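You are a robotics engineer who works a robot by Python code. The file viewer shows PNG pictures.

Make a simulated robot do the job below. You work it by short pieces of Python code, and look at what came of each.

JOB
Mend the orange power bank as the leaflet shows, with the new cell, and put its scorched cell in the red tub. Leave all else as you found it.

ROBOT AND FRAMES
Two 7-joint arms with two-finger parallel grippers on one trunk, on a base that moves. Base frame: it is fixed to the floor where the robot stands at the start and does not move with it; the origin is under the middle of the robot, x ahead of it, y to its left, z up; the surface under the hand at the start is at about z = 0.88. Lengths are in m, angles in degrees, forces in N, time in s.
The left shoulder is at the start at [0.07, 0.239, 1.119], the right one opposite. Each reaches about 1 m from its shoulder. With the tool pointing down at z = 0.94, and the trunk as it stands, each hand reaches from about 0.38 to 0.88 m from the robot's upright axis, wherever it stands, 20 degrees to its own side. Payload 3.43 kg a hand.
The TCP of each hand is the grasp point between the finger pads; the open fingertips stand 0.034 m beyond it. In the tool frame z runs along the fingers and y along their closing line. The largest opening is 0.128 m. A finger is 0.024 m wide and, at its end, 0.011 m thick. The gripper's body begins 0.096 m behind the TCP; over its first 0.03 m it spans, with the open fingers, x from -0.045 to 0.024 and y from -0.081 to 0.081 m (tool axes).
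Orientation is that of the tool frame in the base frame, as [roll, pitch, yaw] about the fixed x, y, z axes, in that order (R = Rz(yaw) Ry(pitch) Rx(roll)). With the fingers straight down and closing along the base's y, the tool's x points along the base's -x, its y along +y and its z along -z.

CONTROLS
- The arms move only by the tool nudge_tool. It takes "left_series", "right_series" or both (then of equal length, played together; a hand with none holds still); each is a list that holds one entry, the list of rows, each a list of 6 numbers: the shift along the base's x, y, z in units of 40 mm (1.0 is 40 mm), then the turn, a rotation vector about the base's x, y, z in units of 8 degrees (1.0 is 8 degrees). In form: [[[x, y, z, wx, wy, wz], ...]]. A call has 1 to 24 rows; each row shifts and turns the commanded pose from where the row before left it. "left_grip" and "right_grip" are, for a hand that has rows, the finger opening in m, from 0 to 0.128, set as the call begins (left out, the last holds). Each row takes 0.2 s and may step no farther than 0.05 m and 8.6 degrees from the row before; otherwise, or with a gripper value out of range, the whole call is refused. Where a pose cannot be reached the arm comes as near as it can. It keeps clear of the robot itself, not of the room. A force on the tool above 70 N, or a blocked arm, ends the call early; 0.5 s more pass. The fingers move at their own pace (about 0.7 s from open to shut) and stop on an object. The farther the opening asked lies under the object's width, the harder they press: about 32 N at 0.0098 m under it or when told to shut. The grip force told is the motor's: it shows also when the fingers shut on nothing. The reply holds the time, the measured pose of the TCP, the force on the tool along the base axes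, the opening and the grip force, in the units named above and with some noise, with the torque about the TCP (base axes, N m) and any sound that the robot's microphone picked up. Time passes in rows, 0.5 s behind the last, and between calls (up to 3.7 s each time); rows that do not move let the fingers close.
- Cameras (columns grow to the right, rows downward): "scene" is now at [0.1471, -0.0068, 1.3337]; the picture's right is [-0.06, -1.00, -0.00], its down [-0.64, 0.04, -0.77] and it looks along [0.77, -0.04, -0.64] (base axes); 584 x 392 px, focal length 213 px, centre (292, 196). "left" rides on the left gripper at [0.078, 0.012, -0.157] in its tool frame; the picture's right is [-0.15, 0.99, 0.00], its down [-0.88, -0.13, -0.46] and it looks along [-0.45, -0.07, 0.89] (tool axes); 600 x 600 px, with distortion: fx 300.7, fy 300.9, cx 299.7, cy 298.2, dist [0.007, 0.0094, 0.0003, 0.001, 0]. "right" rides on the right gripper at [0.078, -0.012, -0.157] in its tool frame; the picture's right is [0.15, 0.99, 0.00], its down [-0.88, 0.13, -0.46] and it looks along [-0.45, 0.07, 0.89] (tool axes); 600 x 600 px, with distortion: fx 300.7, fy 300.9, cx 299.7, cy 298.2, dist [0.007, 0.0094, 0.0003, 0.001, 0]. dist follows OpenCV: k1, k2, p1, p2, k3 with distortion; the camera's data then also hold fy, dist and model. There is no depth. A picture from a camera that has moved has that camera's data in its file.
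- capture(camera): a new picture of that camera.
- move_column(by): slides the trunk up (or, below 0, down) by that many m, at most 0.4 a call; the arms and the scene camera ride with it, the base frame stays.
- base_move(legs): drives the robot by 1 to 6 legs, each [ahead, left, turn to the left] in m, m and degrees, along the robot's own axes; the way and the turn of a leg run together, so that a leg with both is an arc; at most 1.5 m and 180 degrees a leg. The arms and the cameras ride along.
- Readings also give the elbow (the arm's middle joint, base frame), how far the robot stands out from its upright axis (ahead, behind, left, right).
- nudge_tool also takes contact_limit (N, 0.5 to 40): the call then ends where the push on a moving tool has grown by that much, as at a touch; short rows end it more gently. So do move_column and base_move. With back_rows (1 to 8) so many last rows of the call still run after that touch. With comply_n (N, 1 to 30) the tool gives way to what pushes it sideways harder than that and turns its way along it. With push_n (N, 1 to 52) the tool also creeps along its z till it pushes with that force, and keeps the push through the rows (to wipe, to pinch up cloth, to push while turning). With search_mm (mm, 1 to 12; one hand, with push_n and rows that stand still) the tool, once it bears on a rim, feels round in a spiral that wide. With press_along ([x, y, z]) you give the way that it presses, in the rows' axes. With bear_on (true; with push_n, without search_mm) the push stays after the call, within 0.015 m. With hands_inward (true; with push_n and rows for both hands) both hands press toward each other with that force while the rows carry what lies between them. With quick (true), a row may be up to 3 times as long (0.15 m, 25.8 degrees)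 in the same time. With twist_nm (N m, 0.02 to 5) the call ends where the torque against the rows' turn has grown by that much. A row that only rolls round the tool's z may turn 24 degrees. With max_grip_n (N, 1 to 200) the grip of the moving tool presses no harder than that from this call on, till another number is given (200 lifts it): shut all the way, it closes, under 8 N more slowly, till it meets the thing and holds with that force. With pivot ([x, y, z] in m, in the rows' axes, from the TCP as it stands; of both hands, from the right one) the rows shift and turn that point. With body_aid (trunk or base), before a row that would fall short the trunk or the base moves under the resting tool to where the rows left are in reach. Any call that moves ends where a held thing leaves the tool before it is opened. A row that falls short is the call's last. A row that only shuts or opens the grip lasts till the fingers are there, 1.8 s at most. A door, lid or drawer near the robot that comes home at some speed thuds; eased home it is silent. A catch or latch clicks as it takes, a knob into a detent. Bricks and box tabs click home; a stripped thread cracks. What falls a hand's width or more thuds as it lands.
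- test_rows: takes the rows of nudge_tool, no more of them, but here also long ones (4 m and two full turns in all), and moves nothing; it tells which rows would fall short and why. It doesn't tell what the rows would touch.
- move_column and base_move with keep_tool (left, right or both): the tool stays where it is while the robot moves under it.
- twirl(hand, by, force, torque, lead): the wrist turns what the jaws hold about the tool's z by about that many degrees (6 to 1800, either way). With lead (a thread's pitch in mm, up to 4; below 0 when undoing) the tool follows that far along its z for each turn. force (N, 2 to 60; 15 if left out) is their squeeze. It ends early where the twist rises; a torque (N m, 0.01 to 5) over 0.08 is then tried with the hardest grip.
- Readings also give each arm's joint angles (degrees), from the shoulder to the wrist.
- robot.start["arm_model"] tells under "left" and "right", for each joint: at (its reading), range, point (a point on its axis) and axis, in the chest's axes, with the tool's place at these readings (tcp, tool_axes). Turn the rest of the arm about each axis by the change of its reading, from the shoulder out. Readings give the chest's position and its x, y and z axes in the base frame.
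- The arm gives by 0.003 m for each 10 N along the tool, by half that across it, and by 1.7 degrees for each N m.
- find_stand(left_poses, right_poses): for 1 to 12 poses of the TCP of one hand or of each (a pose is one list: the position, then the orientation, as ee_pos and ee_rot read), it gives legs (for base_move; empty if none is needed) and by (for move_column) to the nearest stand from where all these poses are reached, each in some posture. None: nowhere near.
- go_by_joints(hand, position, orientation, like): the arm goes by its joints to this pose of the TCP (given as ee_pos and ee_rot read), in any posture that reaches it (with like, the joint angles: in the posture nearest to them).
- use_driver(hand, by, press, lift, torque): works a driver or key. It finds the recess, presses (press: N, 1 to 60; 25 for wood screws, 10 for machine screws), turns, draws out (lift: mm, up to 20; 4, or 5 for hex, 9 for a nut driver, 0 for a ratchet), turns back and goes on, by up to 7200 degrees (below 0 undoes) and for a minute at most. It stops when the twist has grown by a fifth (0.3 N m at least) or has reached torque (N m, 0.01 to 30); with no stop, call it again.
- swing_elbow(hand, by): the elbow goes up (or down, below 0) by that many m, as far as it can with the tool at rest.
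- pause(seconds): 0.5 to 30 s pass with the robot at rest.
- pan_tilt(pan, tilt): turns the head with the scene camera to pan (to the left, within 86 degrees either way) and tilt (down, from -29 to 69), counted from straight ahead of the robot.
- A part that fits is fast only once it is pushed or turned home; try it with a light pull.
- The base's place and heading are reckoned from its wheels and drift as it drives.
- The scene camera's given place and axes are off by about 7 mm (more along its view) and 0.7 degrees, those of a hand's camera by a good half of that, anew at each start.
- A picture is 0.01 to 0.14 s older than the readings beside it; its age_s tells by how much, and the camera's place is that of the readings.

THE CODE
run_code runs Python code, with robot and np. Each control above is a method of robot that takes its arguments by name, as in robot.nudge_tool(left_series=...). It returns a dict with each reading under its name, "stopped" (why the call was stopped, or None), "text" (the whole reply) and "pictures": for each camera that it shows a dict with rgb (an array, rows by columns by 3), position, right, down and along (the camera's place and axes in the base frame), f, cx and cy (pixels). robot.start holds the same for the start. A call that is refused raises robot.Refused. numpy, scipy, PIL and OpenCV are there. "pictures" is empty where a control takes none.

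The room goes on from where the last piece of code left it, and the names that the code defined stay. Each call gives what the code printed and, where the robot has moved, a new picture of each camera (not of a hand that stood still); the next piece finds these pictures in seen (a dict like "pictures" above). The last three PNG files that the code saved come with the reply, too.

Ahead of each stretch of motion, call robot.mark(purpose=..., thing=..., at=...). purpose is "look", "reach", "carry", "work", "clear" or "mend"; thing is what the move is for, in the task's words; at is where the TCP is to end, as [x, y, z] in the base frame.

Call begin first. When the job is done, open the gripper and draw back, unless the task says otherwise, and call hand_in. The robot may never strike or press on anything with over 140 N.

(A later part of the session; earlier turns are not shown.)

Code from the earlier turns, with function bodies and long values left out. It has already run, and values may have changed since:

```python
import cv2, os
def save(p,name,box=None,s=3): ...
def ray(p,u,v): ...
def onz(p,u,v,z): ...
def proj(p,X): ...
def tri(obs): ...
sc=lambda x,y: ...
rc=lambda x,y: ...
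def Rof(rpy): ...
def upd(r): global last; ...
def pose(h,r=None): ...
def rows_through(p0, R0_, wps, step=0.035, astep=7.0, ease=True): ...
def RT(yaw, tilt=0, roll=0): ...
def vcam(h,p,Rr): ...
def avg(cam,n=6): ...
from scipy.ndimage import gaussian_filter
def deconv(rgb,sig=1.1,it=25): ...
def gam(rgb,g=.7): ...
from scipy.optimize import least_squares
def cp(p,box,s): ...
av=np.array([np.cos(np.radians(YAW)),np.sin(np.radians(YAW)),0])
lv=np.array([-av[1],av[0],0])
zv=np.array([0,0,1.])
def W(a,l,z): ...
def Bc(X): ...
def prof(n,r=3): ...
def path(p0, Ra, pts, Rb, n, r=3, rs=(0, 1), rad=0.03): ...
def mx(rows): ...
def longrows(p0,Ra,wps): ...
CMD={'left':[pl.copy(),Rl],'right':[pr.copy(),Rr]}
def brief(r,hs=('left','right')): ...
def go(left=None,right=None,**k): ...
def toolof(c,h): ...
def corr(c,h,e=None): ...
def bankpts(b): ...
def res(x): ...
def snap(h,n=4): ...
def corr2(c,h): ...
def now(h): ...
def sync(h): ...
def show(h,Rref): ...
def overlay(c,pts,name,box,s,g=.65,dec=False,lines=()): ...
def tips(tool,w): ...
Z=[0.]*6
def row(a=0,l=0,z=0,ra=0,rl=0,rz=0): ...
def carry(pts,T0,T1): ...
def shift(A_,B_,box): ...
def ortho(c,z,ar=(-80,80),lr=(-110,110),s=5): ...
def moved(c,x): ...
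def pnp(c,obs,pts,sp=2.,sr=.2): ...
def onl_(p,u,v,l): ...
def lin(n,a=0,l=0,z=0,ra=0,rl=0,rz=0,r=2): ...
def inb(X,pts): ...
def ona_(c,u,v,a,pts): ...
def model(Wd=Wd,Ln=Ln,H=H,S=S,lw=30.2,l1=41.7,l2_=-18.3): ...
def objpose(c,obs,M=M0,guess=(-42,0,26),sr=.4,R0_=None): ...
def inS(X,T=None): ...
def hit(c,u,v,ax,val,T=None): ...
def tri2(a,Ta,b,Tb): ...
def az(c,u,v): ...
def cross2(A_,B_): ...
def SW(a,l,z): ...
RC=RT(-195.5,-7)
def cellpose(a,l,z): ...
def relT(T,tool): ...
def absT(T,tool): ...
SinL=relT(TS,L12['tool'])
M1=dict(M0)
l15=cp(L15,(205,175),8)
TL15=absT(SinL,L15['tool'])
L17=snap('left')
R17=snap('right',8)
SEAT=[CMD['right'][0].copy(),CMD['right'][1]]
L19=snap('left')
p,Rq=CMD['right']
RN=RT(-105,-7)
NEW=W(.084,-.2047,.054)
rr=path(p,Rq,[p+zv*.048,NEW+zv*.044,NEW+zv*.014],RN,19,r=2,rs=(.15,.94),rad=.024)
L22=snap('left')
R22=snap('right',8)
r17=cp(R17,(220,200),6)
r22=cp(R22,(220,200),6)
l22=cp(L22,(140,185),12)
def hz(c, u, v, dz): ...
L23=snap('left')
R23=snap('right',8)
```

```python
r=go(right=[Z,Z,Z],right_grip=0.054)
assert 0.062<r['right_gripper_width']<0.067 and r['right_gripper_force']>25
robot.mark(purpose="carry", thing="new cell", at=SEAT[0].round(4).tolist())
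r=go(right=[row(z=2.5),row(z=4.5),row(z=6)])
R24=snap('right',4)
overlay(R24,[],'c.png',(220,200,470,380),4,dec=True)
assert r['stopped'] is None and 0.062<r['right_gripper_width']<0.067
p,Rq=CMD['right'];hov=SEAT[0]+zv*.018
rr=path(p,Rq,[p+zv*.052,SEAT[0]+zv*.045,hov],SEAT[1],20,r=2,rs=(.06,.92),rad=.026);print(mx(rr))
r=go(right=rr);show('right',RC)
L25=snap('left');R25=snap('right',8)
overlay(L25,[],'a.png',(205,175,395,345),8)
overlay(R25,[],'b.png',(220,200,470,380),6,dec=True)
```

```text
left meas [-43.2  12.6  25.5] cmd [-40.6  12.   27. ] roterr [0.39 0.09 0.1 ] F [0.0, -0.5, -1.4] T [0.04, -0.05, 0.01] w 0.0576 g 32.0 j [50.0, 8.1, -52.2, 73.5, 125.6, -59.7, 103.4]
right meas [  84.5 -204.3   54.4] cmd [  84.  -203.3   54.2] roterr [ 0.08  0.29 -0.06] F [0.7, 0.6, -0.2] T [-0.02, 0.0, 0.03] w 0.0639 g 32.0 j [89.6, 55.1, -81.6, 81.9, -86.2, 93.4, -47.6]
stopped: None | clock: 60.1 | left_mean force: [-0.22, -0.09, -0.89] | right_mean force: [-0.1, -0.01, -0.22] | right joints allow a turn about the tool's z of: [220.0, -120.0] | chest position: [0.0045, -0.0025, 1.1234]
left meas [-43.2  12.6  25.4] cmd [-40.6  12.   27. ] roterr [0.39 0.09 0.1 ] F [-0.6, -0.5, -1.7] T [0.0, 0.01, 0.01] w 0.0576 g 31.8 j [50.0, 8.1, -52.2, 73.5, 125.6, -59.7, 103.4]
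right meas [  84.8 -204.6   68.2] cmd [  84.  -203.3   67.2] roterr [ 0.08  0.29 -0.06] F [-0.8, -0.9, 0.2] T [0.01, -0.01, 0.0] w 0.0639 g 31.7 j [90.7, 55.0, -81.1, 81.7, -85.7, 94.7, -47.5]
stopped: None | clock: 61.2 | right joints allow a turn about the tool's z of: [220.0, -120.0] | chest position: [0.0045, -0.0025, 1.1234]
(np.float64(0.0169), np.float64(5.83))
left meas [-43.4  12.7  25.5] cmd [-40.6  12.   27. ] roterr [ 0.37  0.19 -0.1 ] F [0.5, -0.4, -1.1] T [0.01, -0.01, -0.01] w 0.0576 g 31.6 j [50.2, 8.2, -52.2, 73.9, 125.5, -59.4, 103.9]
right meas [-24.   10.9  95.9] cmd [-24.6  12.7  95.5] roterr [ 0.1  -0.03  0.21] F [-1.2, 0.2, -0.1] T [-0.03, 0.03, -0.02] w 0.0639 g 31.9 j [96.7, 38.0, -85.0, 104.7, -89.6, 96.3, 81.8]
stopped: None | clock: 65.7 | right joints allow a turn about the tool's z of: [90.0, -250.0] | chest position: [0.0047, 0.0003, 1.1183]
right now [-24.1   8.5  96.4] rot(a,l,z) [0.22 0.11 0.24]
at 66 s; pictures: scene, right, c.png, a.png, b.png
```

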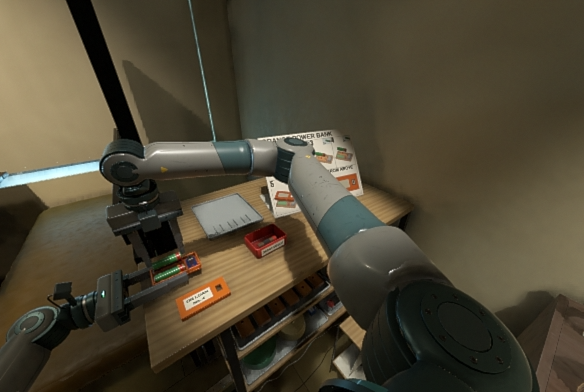

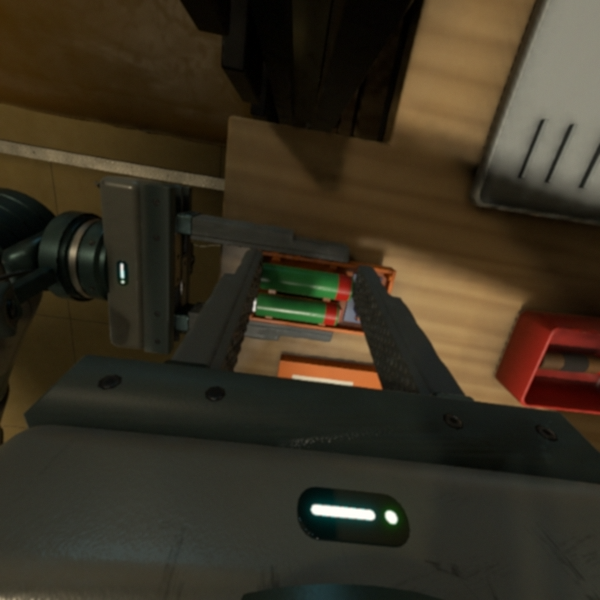

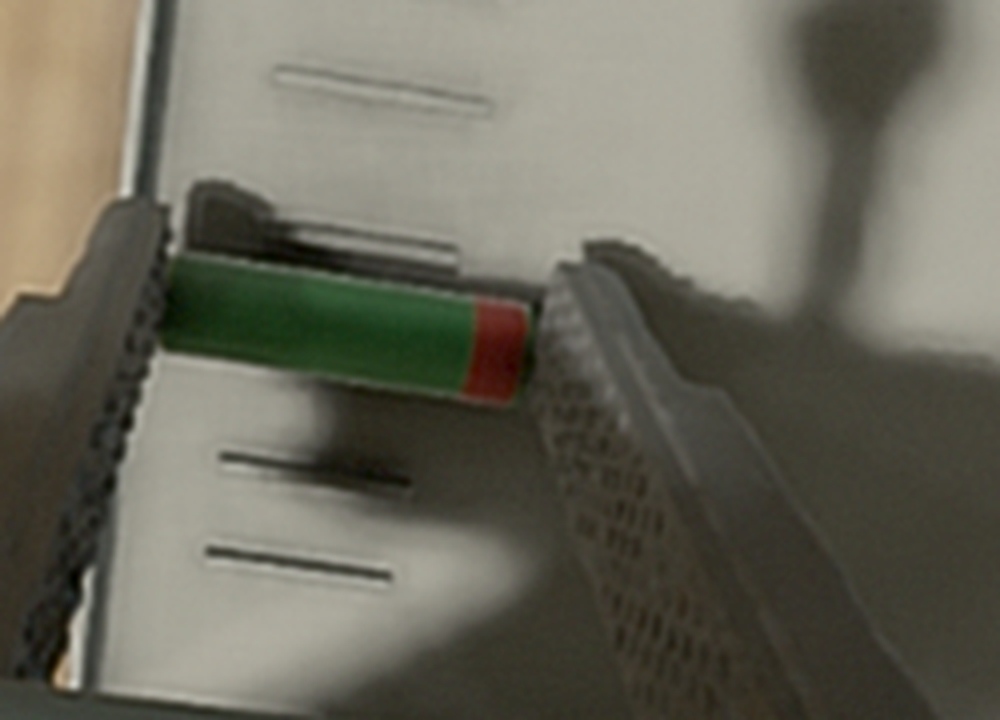

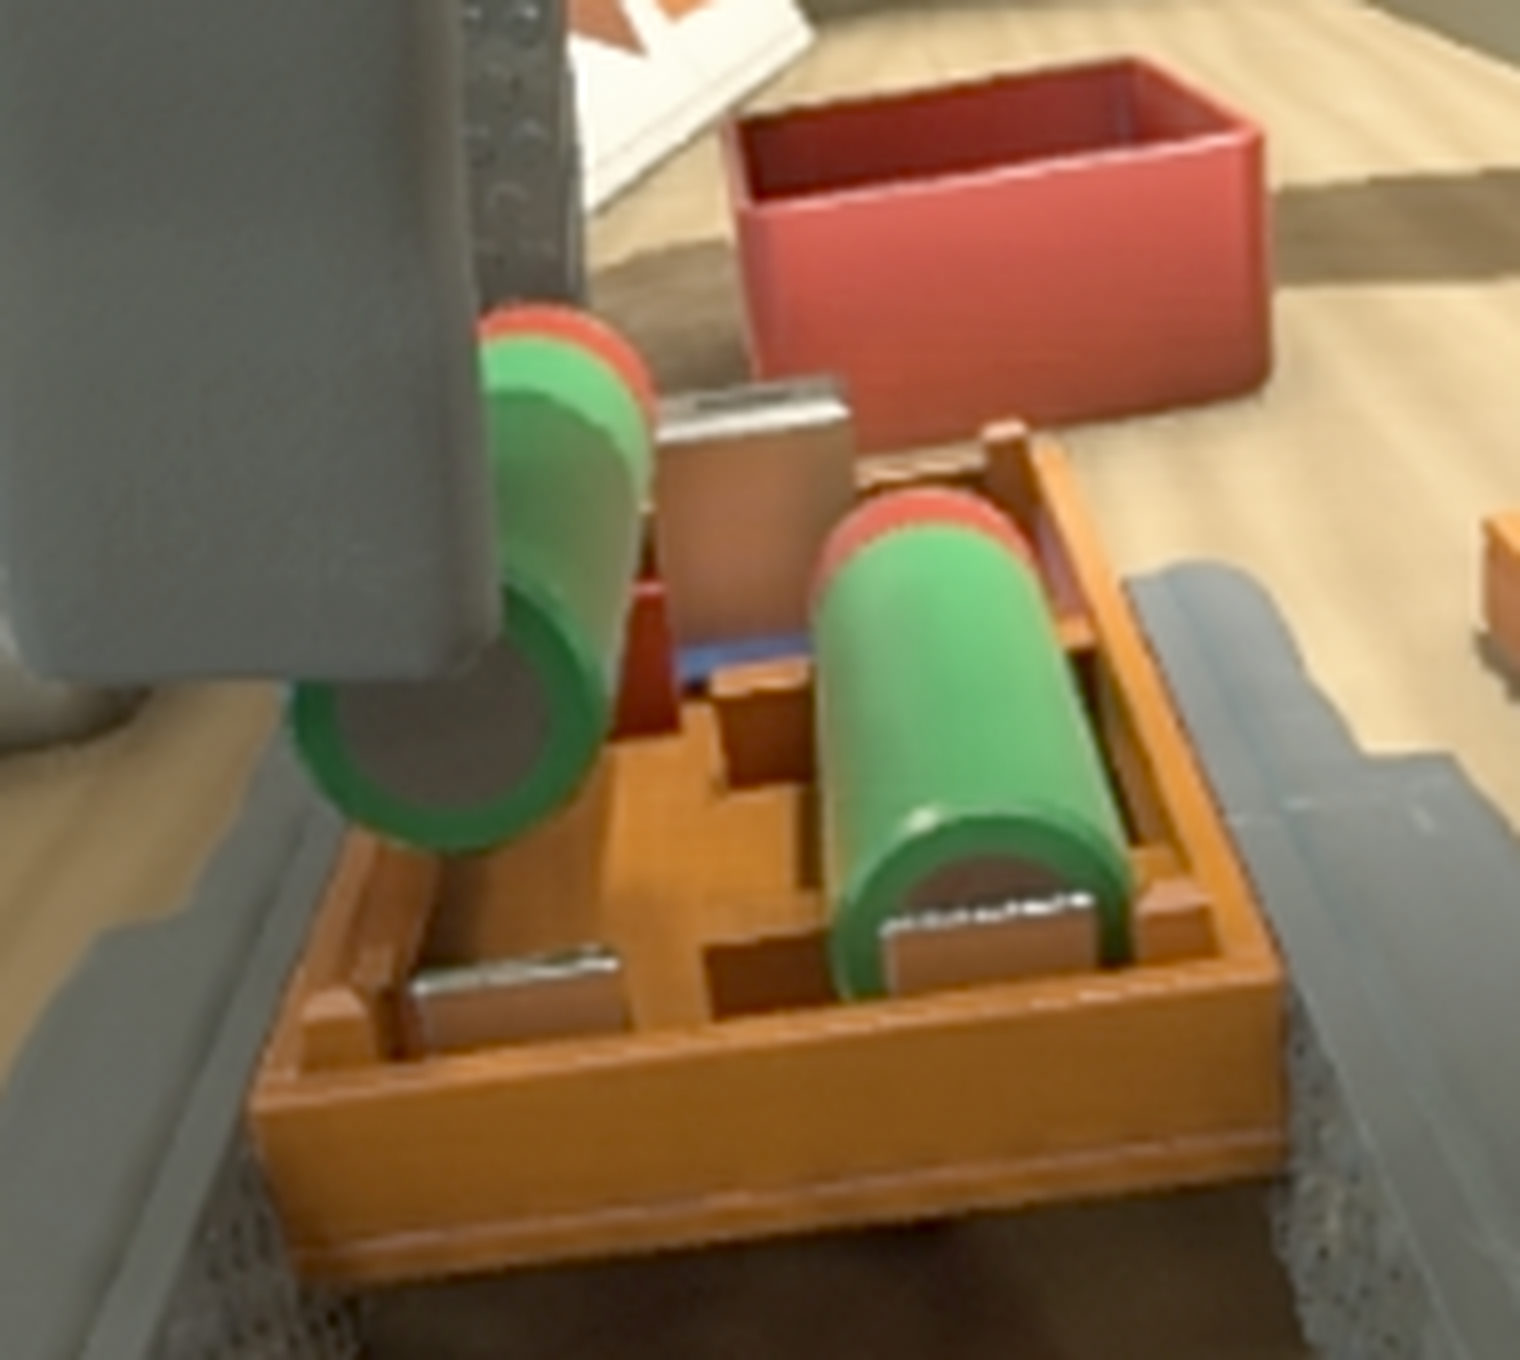

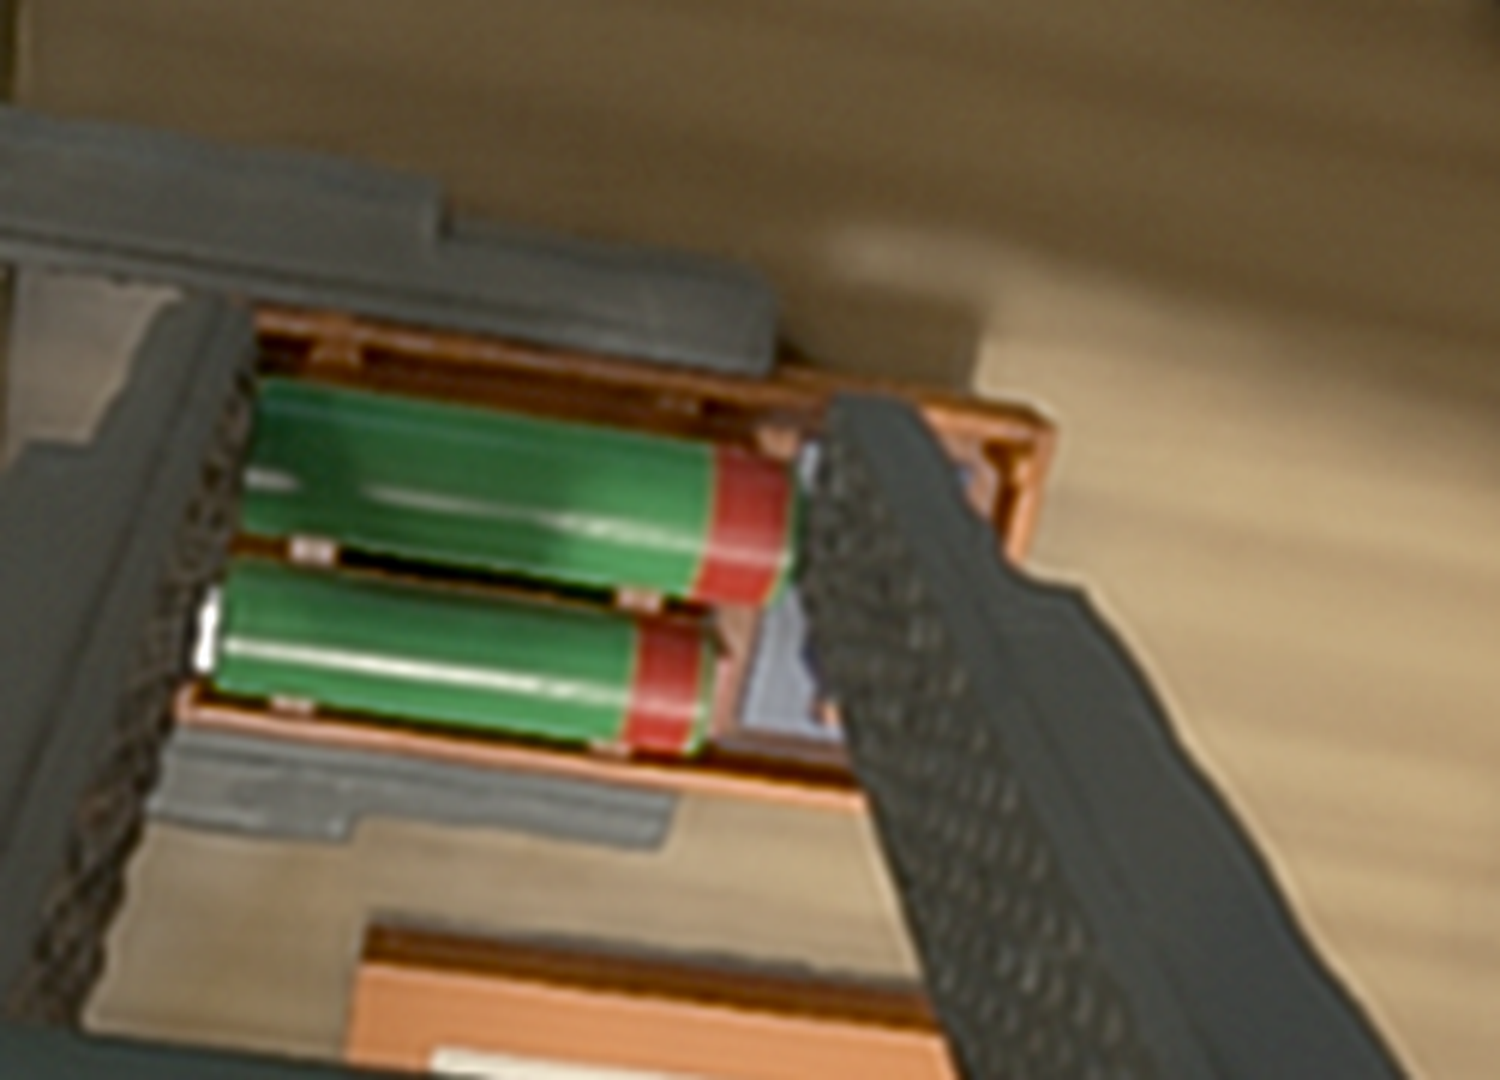

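```python
T17=objpose(R17,dict(sFR=r17(1128,464),bFR=r17(1085,435),pN0=r17(213,635),pN1=r17(203,728),pF1=r17(236,418),pF0=r17(226,518),sNL=r17(141,775)),M=M1)
def patch(c,T,ctr,h=7,s=4):
    g=np.arange(-h,h+1e-6,1/s);aa,ll=np.meshgrid(g,g,indexing='ij')
    X=T[0]+T[1].apply(np.stack([aa+ctr[0],ll+ctr[1],aa*0+ctr[2]],-1).reshape(-1,3)/1000)
    uv=proj(c,X).astype(np.float32);im=cv2.remap(c['rgb'],uv[:,0].reshape(aa.shape),uv[:,1].reshape(aa.shape),cv2.INTER_CUBIC)
    im=np.log(im.astype(np.float32)+10);return (im-gaussian_filter(im,(2.5*s,2.5*s,0))).astype(np.float32)
def track(cr,Tr,c,T,anch,it=2,srch=4,zfix=None):
    for k in range(it):
        obs={};M={}
        for i,A_ in enumerate(anch):
            m=cv2.matchTemplate(patch(c,T,A_,5+srch),patch(cr,Tr,A_,5),cv2.TM_CCOEFF_NORMED);_,mv,_,(x,y)=cv2.minMaxLoc(m)
            d=np.array([y/4-srch,x/4-srch,0])
            if k==it-1:print(A_,d[:2],round(mv,2),end=' | ')
            if mv>.55:obs[i]=(c,*proj(c,T[0]+T[1].apply((np.array(A_)+d)/1000))[0]);M[i]=np.array(A_,float)
        T=objpose(c,obs,M=M,guess=Bc(T[0]));srch=2
    return T
ANCH=[(-13,48,16),(-13,-8,20),(-13,-16,20),(27,-53,11),(-28,-20,11),(31,-19,10),(-42,27,10),(-24,37,13),(-24,-6,13),(-40,-19,10)]
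T25=track(R17,T17,R25,(T17[0],T17[1]),ANCH)
print('tool ref',inS(R17['tool'][0],T17),'now',inS(R25['tool'][0],T25))
print('rot diff',((T25[1].inv()*R25['tool'][1])*(T17[1].inv()*R17['tool'][1]).inv()).as_rotvec(degrees=True).round(2))
l25=cp(L25,(205,175),8);TL25=absT(SinL,L25['tool']);l17=cp(L17,(205,175),8);TL17=absT(SinL,L17['tool']);TL19=absT(SinL,L19['tool'])
def circ(f,T,pts,l):
    Q=np.array([hit(*f(*q),1,l,T) for q in pts])[:,[0,2]];s_=least_squares(lambda x:np.r_[np.linalg.norm(Q-x[:2],axis=1)-x[2],(x[2]-9)*.5],[*Q.mean(0),9]);return s_.x.round(2)
for l_ in (46,47.3):print('new end',l_,circ(l25,TL25,[(288,705),(320,790),(380,840),(455,856),(540,828),(592,765),(598,690),(560,620),(510,590)],l_))
print('green end',circ(l25,TL25,[(829,950),(850,880),(910,828),(985,812),(1060,830),(1115,885),(1130,945),(845,1000)],47.3))
print('old seated',circ(l15,TL15,[(384,1000),(405,935),(460,888),(530,873),(600,893),(655,945),(675,1005),(398,1055)],47.3))
print('finger edge ref',hit(*l17(330,1021),1,58,TL17),hit(*l17(566,960),1,49,TL17),'now',hit(*l25(250,680),1,56.7,TL25),hit(*l25(500,620),1,47.7,TL25))
print('red end old',hit(*l17(598,533),1,-15.5,TL17),hit(*l17(709,645),1,-15.5,TL17),'new',hit(*l25(545,305),1,-16.8,TL25),hit(*l25(656,415),1,-16.8,TL25))
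```

```text
obj [-44.61  -3.53  23.2    0.33   0.11  -0.61] rms 0.43
obj [-44.38  -4.14  25.     0.22  -0.21  -0.48] rms 0.29
(-13, 48, 16) [-0.25  0.  ] 0.94 | (-13, -8, 20) [ 0.25 -0.25] 0.98 | (-13, -16, 20) [-0.25  0.  ] 0.89 | (27, -53, 11) [0.25 0.  ] 0.88 | (-28, -20, 11) [0.25 0.5 ] 0.98 | (31, -19, 10) [-0.25 -0.5 ] 0.68 | (-42, 27, 10) [0.   0.25] 0.91 | (-24, 37, 13) [0.25 0.  ] 0.94 | (-24, -6, 13) [ 0.25 -0.25] 0.95 | (-40, -19, 10) [-0.25  0.  ] 0.97 | obj [-44.32  -4.17  25.11   0.18  -0.18  -0.5 ] rms 0.3
tool ref [19.  15.4 52.6] now [20.4 13.1 71.2]
rot diff [0.16 0.39 0.11]
new end 46 [14.9  29.94  8.58]
new end 47.3 [14.63 30.38  8.5 ]
green end [-12.96  11.83   8.61]
old seated [13.45 11.87  8.56]
finger edge ref [22.2 58.  18.1] [10.5 49.  15.5] now [22.1 56.7 37.1] [10.4 47.7 35.5]
red end old [ 11.6 -15.5  21.3] [  4.4 -15.5  10.8] new [ 12.6 -16.8  39.3] [  5.6 -16.8  29.6]
at 66 s; pictures: none, as the robot has not moved
```

```python
r=go(right=[row(a=-.9,l=1.3,z=-2.5),row(a=-.6,l=.8,z=-2.3),Z,Z,Z])
L26=snap('left');R26=snap('right',8)
T26=track(R17,T17,R26,T25,ANCH)
print('tool ref',inS(R17['tool'][0],T17),'now',inS(R26['tool'][0],T26))
TL26=absT(SinL,L26['tool'])
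ring=lambda T,a,l,z,rr=8.6:[T[0]+T[1].apply(np.array([a+rr*np.cos(t),l,z+rr*np.sin(t)])/1000) for t in np.linspace(0,6.28,16)]
overlay(L26,ring(TL26,13.4,47.3,25),'a.png',(205,175,395,345),8)
overlay(R26,[],'b.png',(220,200,470,380),6,dec=True)
```

```text
left meas [-43.3  12.7  25.4] cmd [-40.6  12.   27. ] roterr [ 0.38  0.19 -0.  ] F [-0.7, 0.3, -0.7] T [0.04, -0.02, 0.01] w 0.0576 g 31.7 j [50.2, 8.2, -52.2, 73.9, 125.5, -59.4, 103.9]
right meas [-26.   13.4  92.4] cmd [-26.1  14.8  90.7] roterr [ 0.19 -0.05  0.32] F [1.2, 0.5, -0.9] T [0.02, 0.02, -0.04] w 0.0639 g 32.0 j [96.4, 37.7, -85.2, 104.9, -90.0, 96.0, 82.3]
stopped: None | clock: 66.7 | left_mean force: [-0.01, -0.06, -1.21] | right_mean force: [0.02, -0.04, -0.59] | right joints allow a turn about the tool's z of: [90.0, -250.0] | chest position: [0.0047, 0.0003, 1.1183]
obj [-45.6   -3.38  24.68   0.15  -0.06  -0.53] rms 0.29
(-13, 48, 16) [0. 0.] 0.96 | (-13, -8, 20) [0.25 0.  ] 0.98 | (-13, -16, 20) [-0.25  0.  ] 0.9 | (27, -53, 11) [0.25 0.25] 0.91 | (-28, -20, 11) [0.25 0.25] 0.98 | (31, -19, 10) [-0.25 -0.5 ] 0.63 | (-42, 27, 10) [-0.25  0.25] 0.9 | (-24, 37, 13) [0.25 0.  ] 0.91 | (-24, -6, 13) [0. 0.] 0.95 | (-40, -19, 10) [-0.25  0.  ] 0.96 | obj [-45.59  -3.36  24.71   0.11   0.    -0.53] rms 0.26
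tool ref [19.  15.4 52.6] now [18.4 16.2 67.3]
at 67 s; pictures: scene, right, a.png, b.png
```

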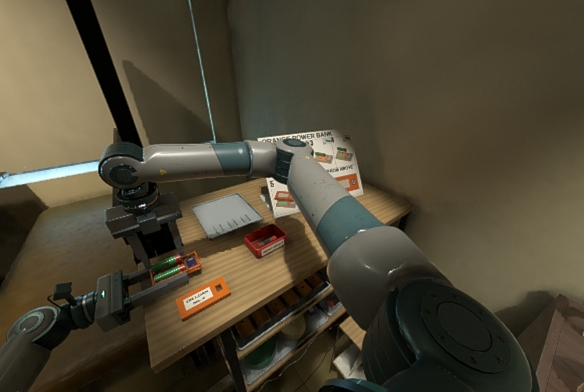

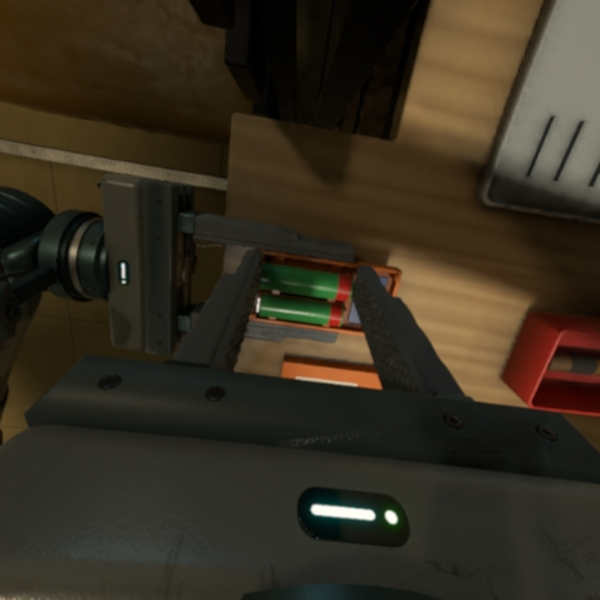

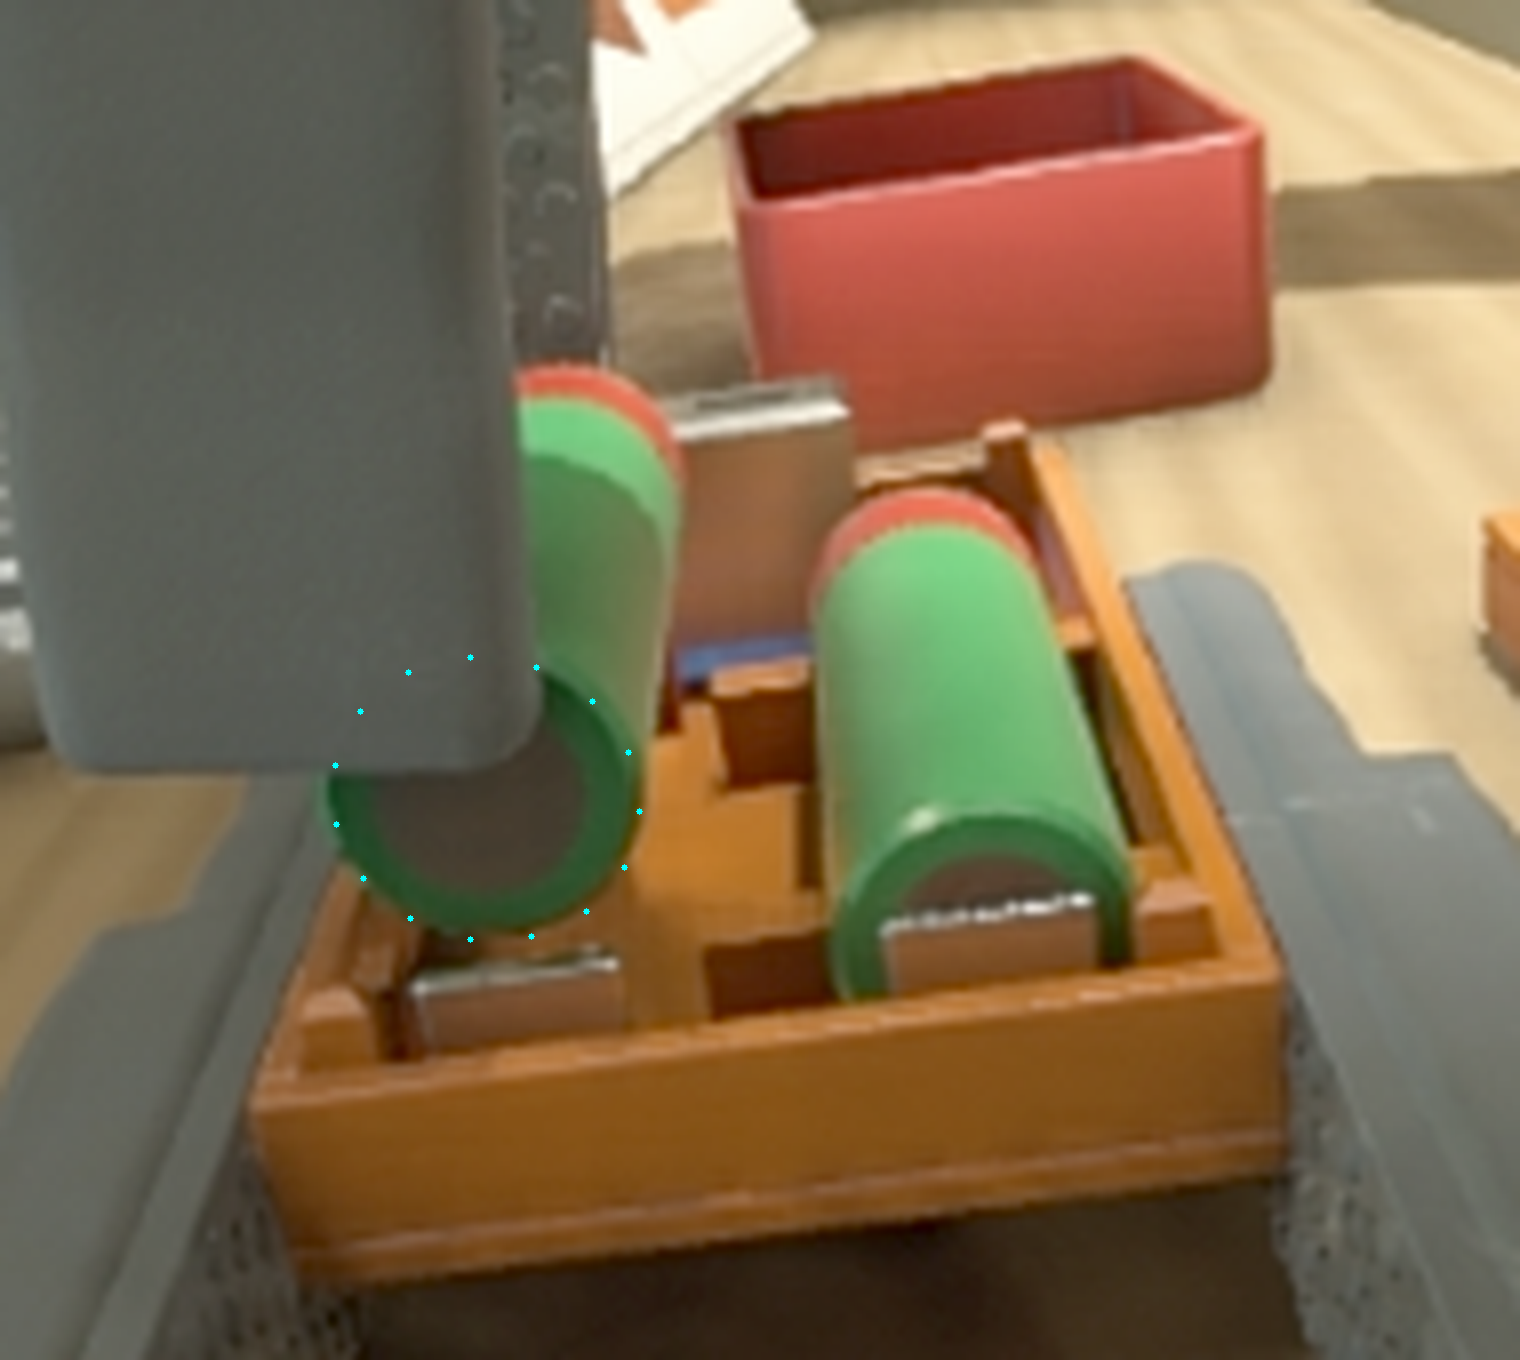

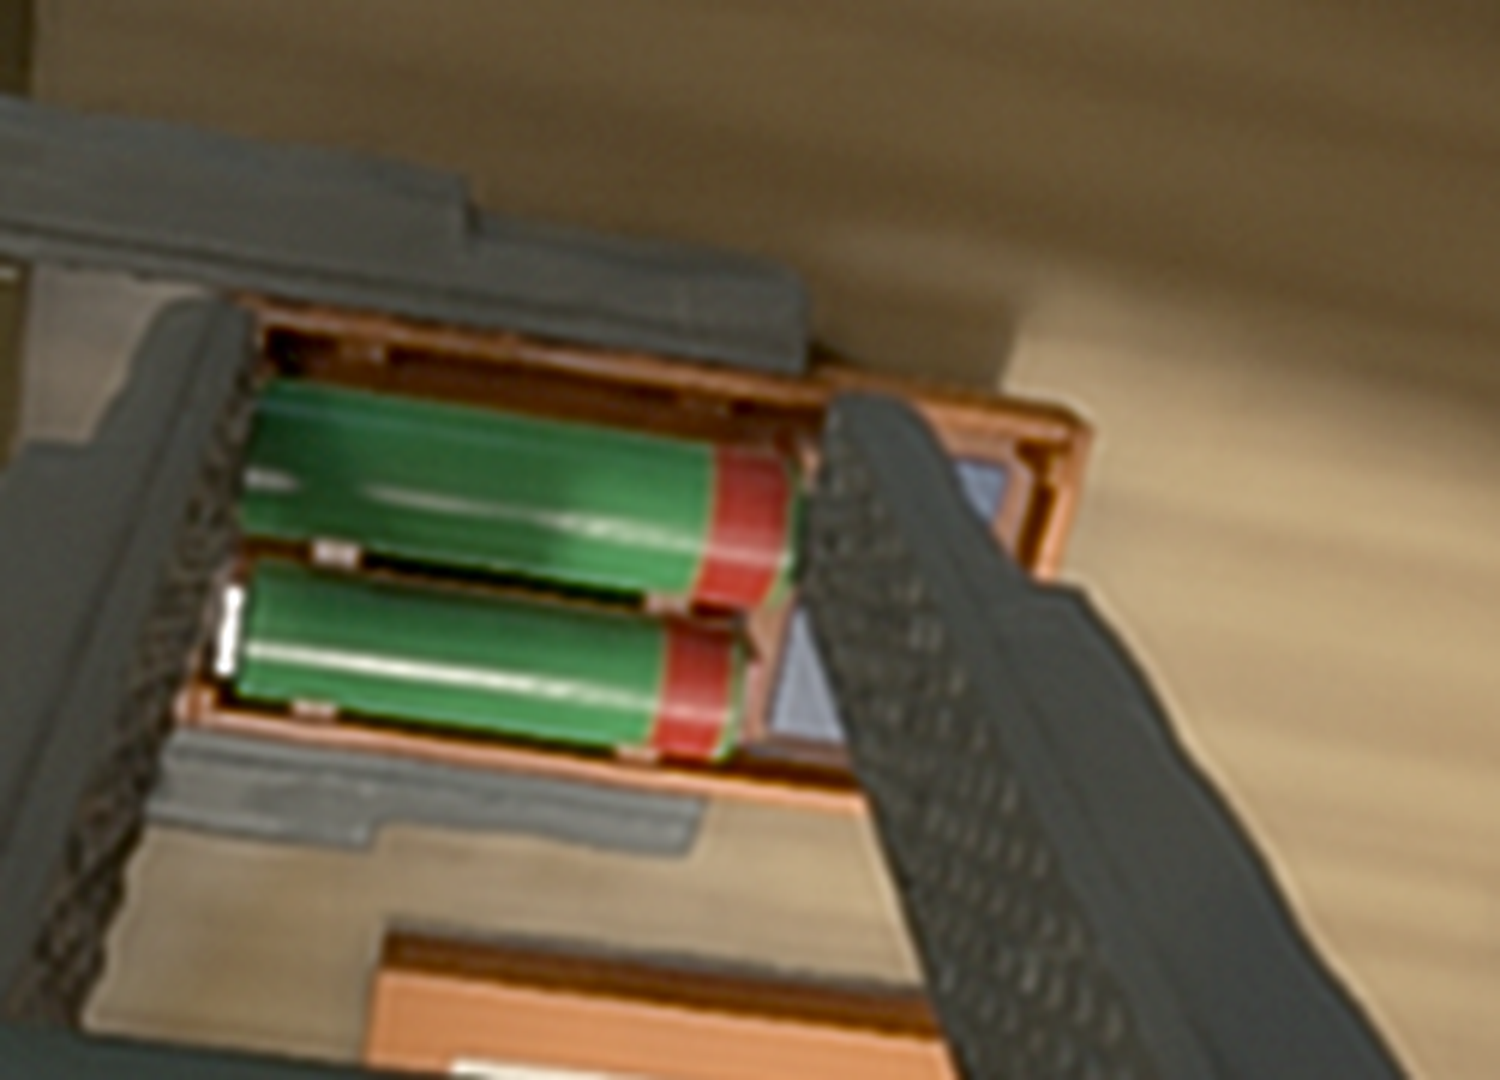

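```python
r=go(right=[row(a=-.1,l=-.6,z=-1),row(z=-2),row(z=-2.3),row(z=-2.3),Z,Z],contact_limit=4)
L27=snap('left');R27=snap('right',8)
T27=track(R17,T17,R27,T26,ANCH)
print('tool ref',inS(R17['tool'][0],T17),'now',inS(R27['tool'][0],T27))
overlay(L27,ring(absT(SinL,L27['tool']),13.4,47.3,18),'a.png',(205,175,395,345),8)
overlay(R27,[],'b.png',(220,200,470,380),6,dec=True)
```

```text
left meas [-43.3  12.9  25.1] cmd [-40.6  12.   27. ] roterr [0.37 0.09 0.1 ] F [0.4, 0.6, -2.0] T [-0.02, 0.02, 0.06] w 0.0576 g 32.3 j [50.2, 8.2, -52.2, 73.9, 125.6, -59.4, 103.8]
right meas [-26.3  11.7  83.6] cmd [-26.2  14.2  83.1] roterr [ 0.1  -0.03  0.31] F [-0.4, -0.1, 1.0] T [0.0, -0.02, 0.0] w 0.0639 g 31.6 j [95.8, 37.9, -85.4, 105.3, -90.6, 95.6, 82.4]
stopped: None | clock: 68.3 | left_mean force: [-0.14, 0.51, -1.8] | right_mean force: [0.0, -0.79, 0.16] | right joints allow a turn about the tool's z of: [90.0, -250.0] | chest position: [0.0047, 0.0002, 1.1183]
obj [-44.18  -3.86  23.79   0.17   0.05  -0.56] rms 0.26
(-13, 48, 16) [0.25 0.  ] 0.97 | (-13, -8, 20) [0.25 0.  ] 0.98 | (-13, -16, 20) [-0.25  0.  ] 0.91 | (27, -53, 11) [0.25 0.5 ] 0.95 | (-28, -20, 11) [0.25 0.25] 0.98 | (31, -19, 10) [-0.25 -0.5 ] 0.62 | (-42, 27, 10) [-0.25  0.25] 0.92 | (-24, 37, 13) [0. 0.] 0.92 | (-24, -6, 13) [0. 0.] 0.96 | (-40, -19, 10) [0. 0.] 0.98 | obj [-44.24  -3.84  23.6    0.18   0.08  -0.53] rms 0.28
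tool ref [19.  15.4 52.6] now [18.2 15.4 61. ]
at 68 s; pictures: scene, right, left, a.png, b.png
```

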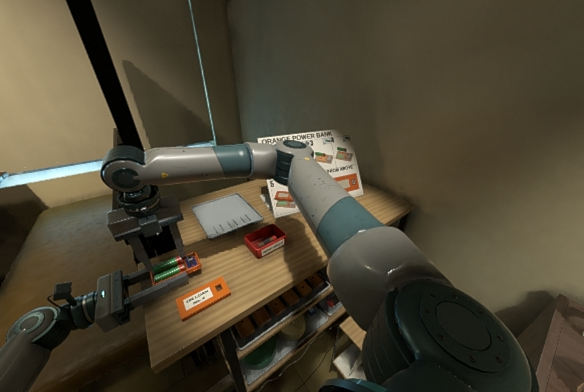

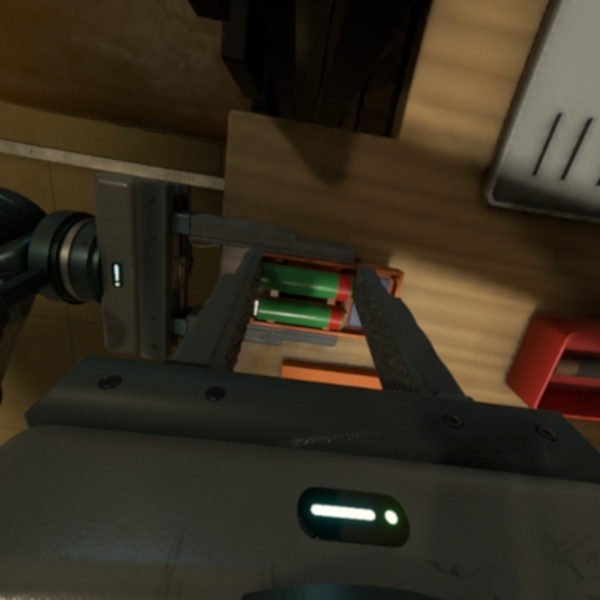

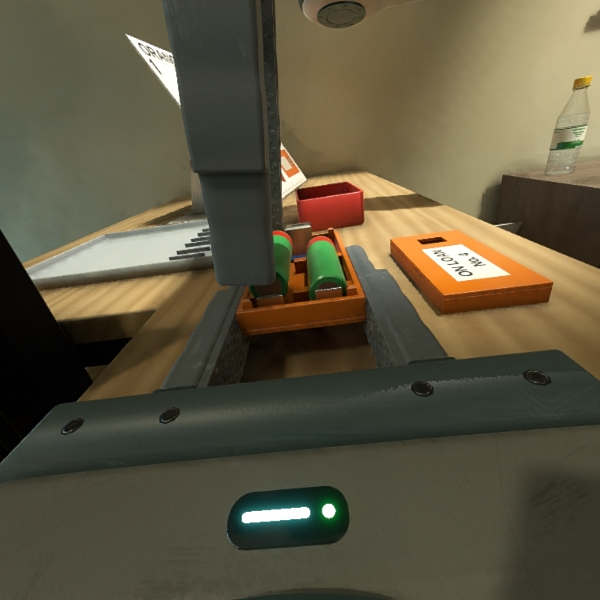

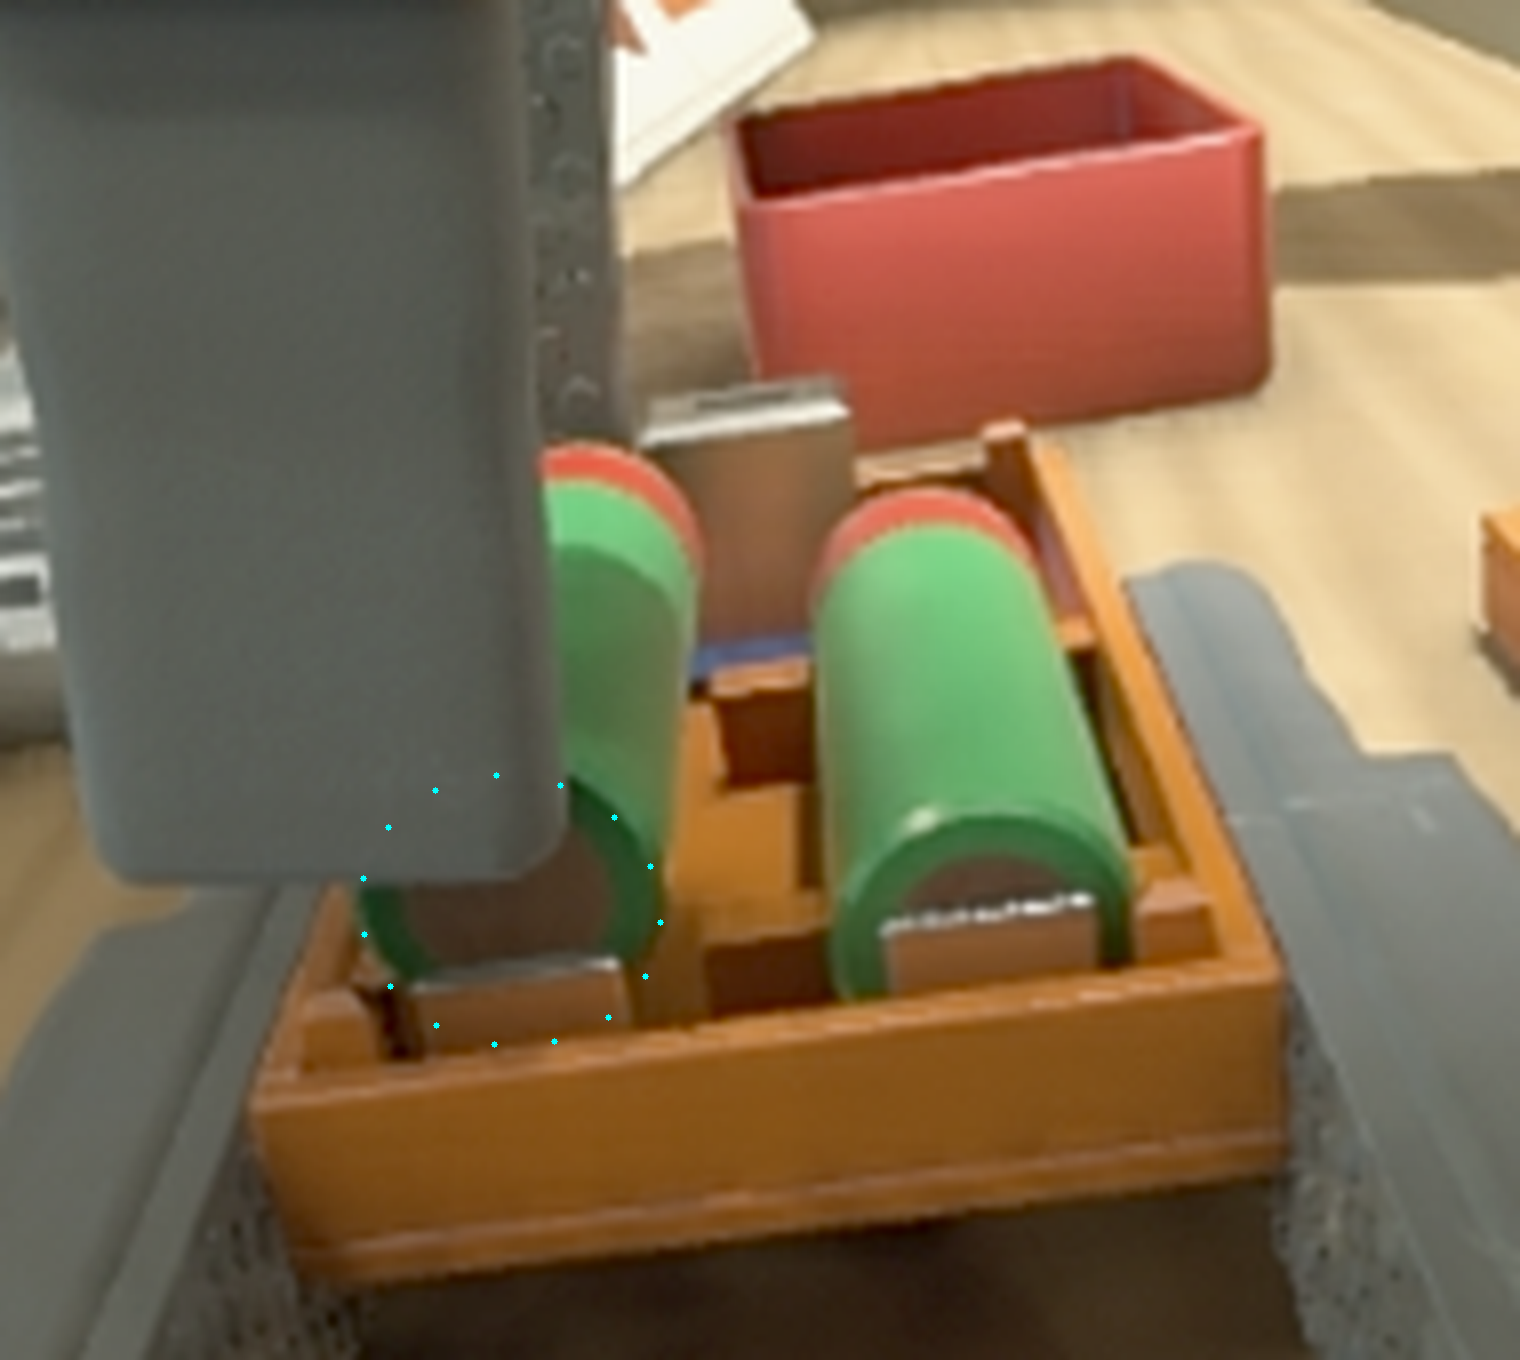

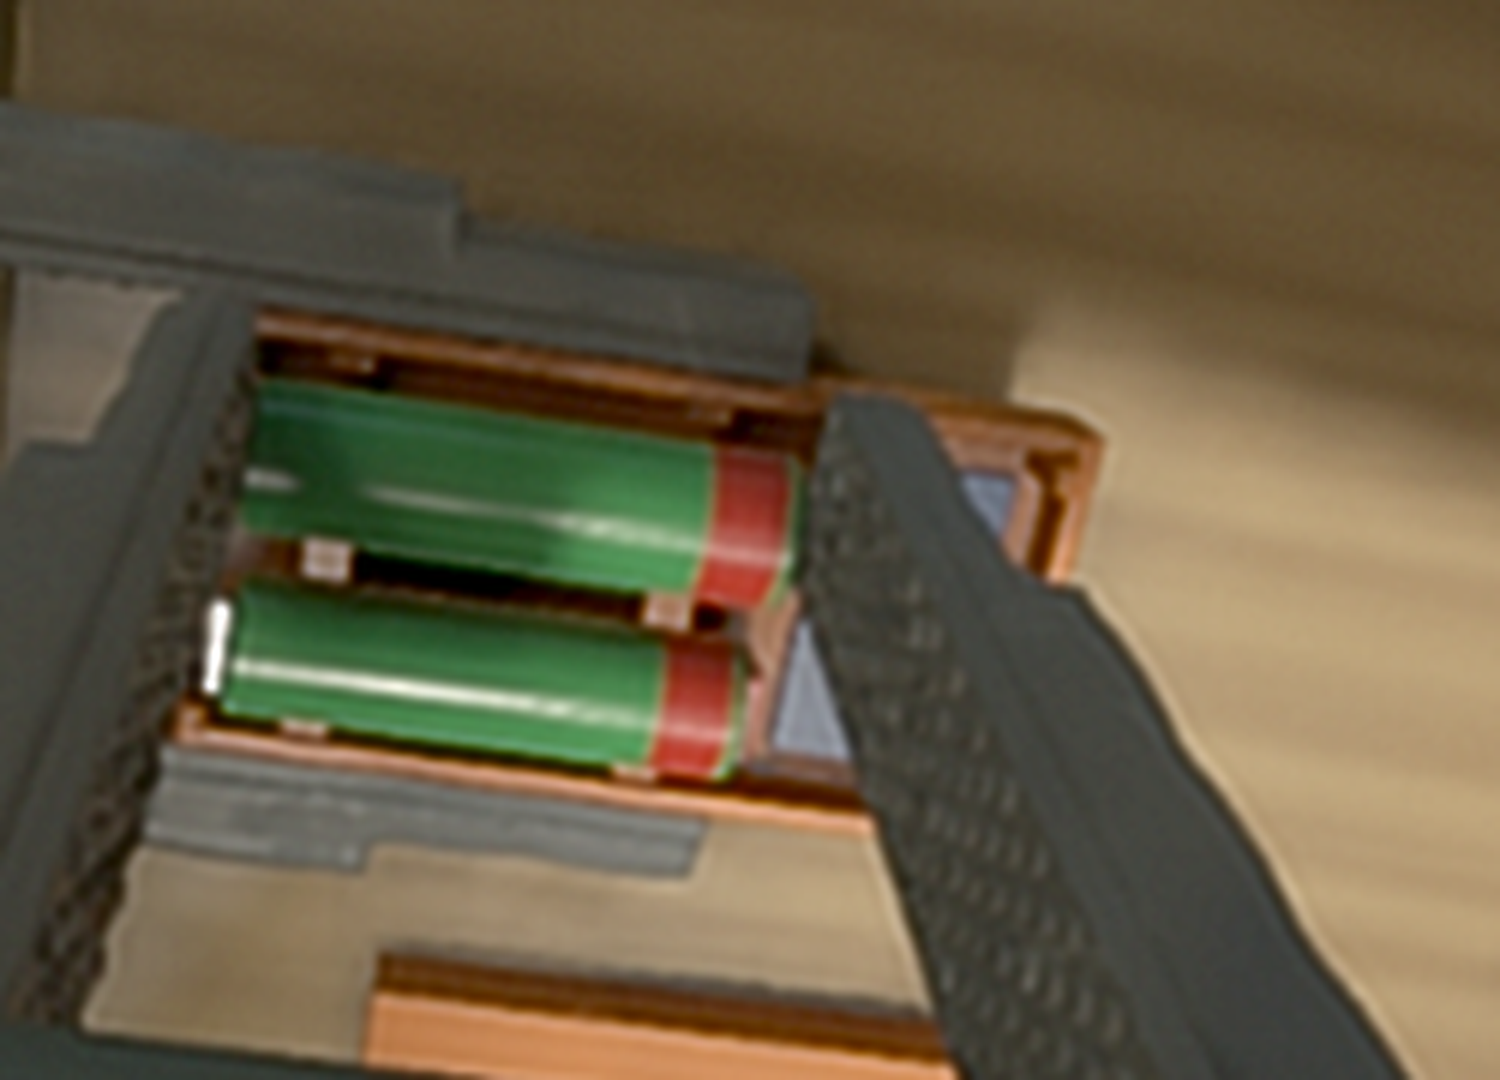

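```python
robot.mark(purpose="work", thing="new cell", at=(SEAT[0]-zv*.004).round(4).tolist())
r=go(right=[row(z=-2,l=-.2)]+[row(z=-2)]*7+[Z,Z,Z],contact_limit=18)
L28=snap('left');R28=snap('right',6)
overlay(L28,ring(absT(SinL,L28['tool']),13.4,47.3,11.87),'a.png',(205,175,395,345),8)
overlay(R28,[],'b.png',(220,200,470,380),6,dec=True)
```

```text
left meas [-43.3  15.3  22.3] cmd [-40.6  12.   27. ] roterr [0.48 0.49 0.1 ] F [-0.5, 1.3, -14.3] T [0.04, 0.19, 0.02] w 0.0576 g 32.3 j [50.1, 8.2, -52.3, 73.7, 125.6, -59.5, 103.9]
right meas [-26.5  13.2  74.2] cmd [-26.2  14.   67.1] roterr [ 0.14 -0.25  0.22] F [0.2, -1.2, 13.2] T [0.03, 0.06, -0.02] w 0.0639 g 32.0 j [94.8, 38.0, -85.6, 105.6, -91.6, 94.9, 82.6]
stopped: None | clock: 70.6 | left_mean force: [0.31, 1.69, -14.42] | right_mean force: [-0.03, -1.54, 12.72] | right joints allow a turn about the tool's z of: [90.0, -250.0] | chest position: [0.0047, 0.0002, 1.1183] | heard: snap
at 71 s; pictures: scene, right, left, a.png, b.png
```

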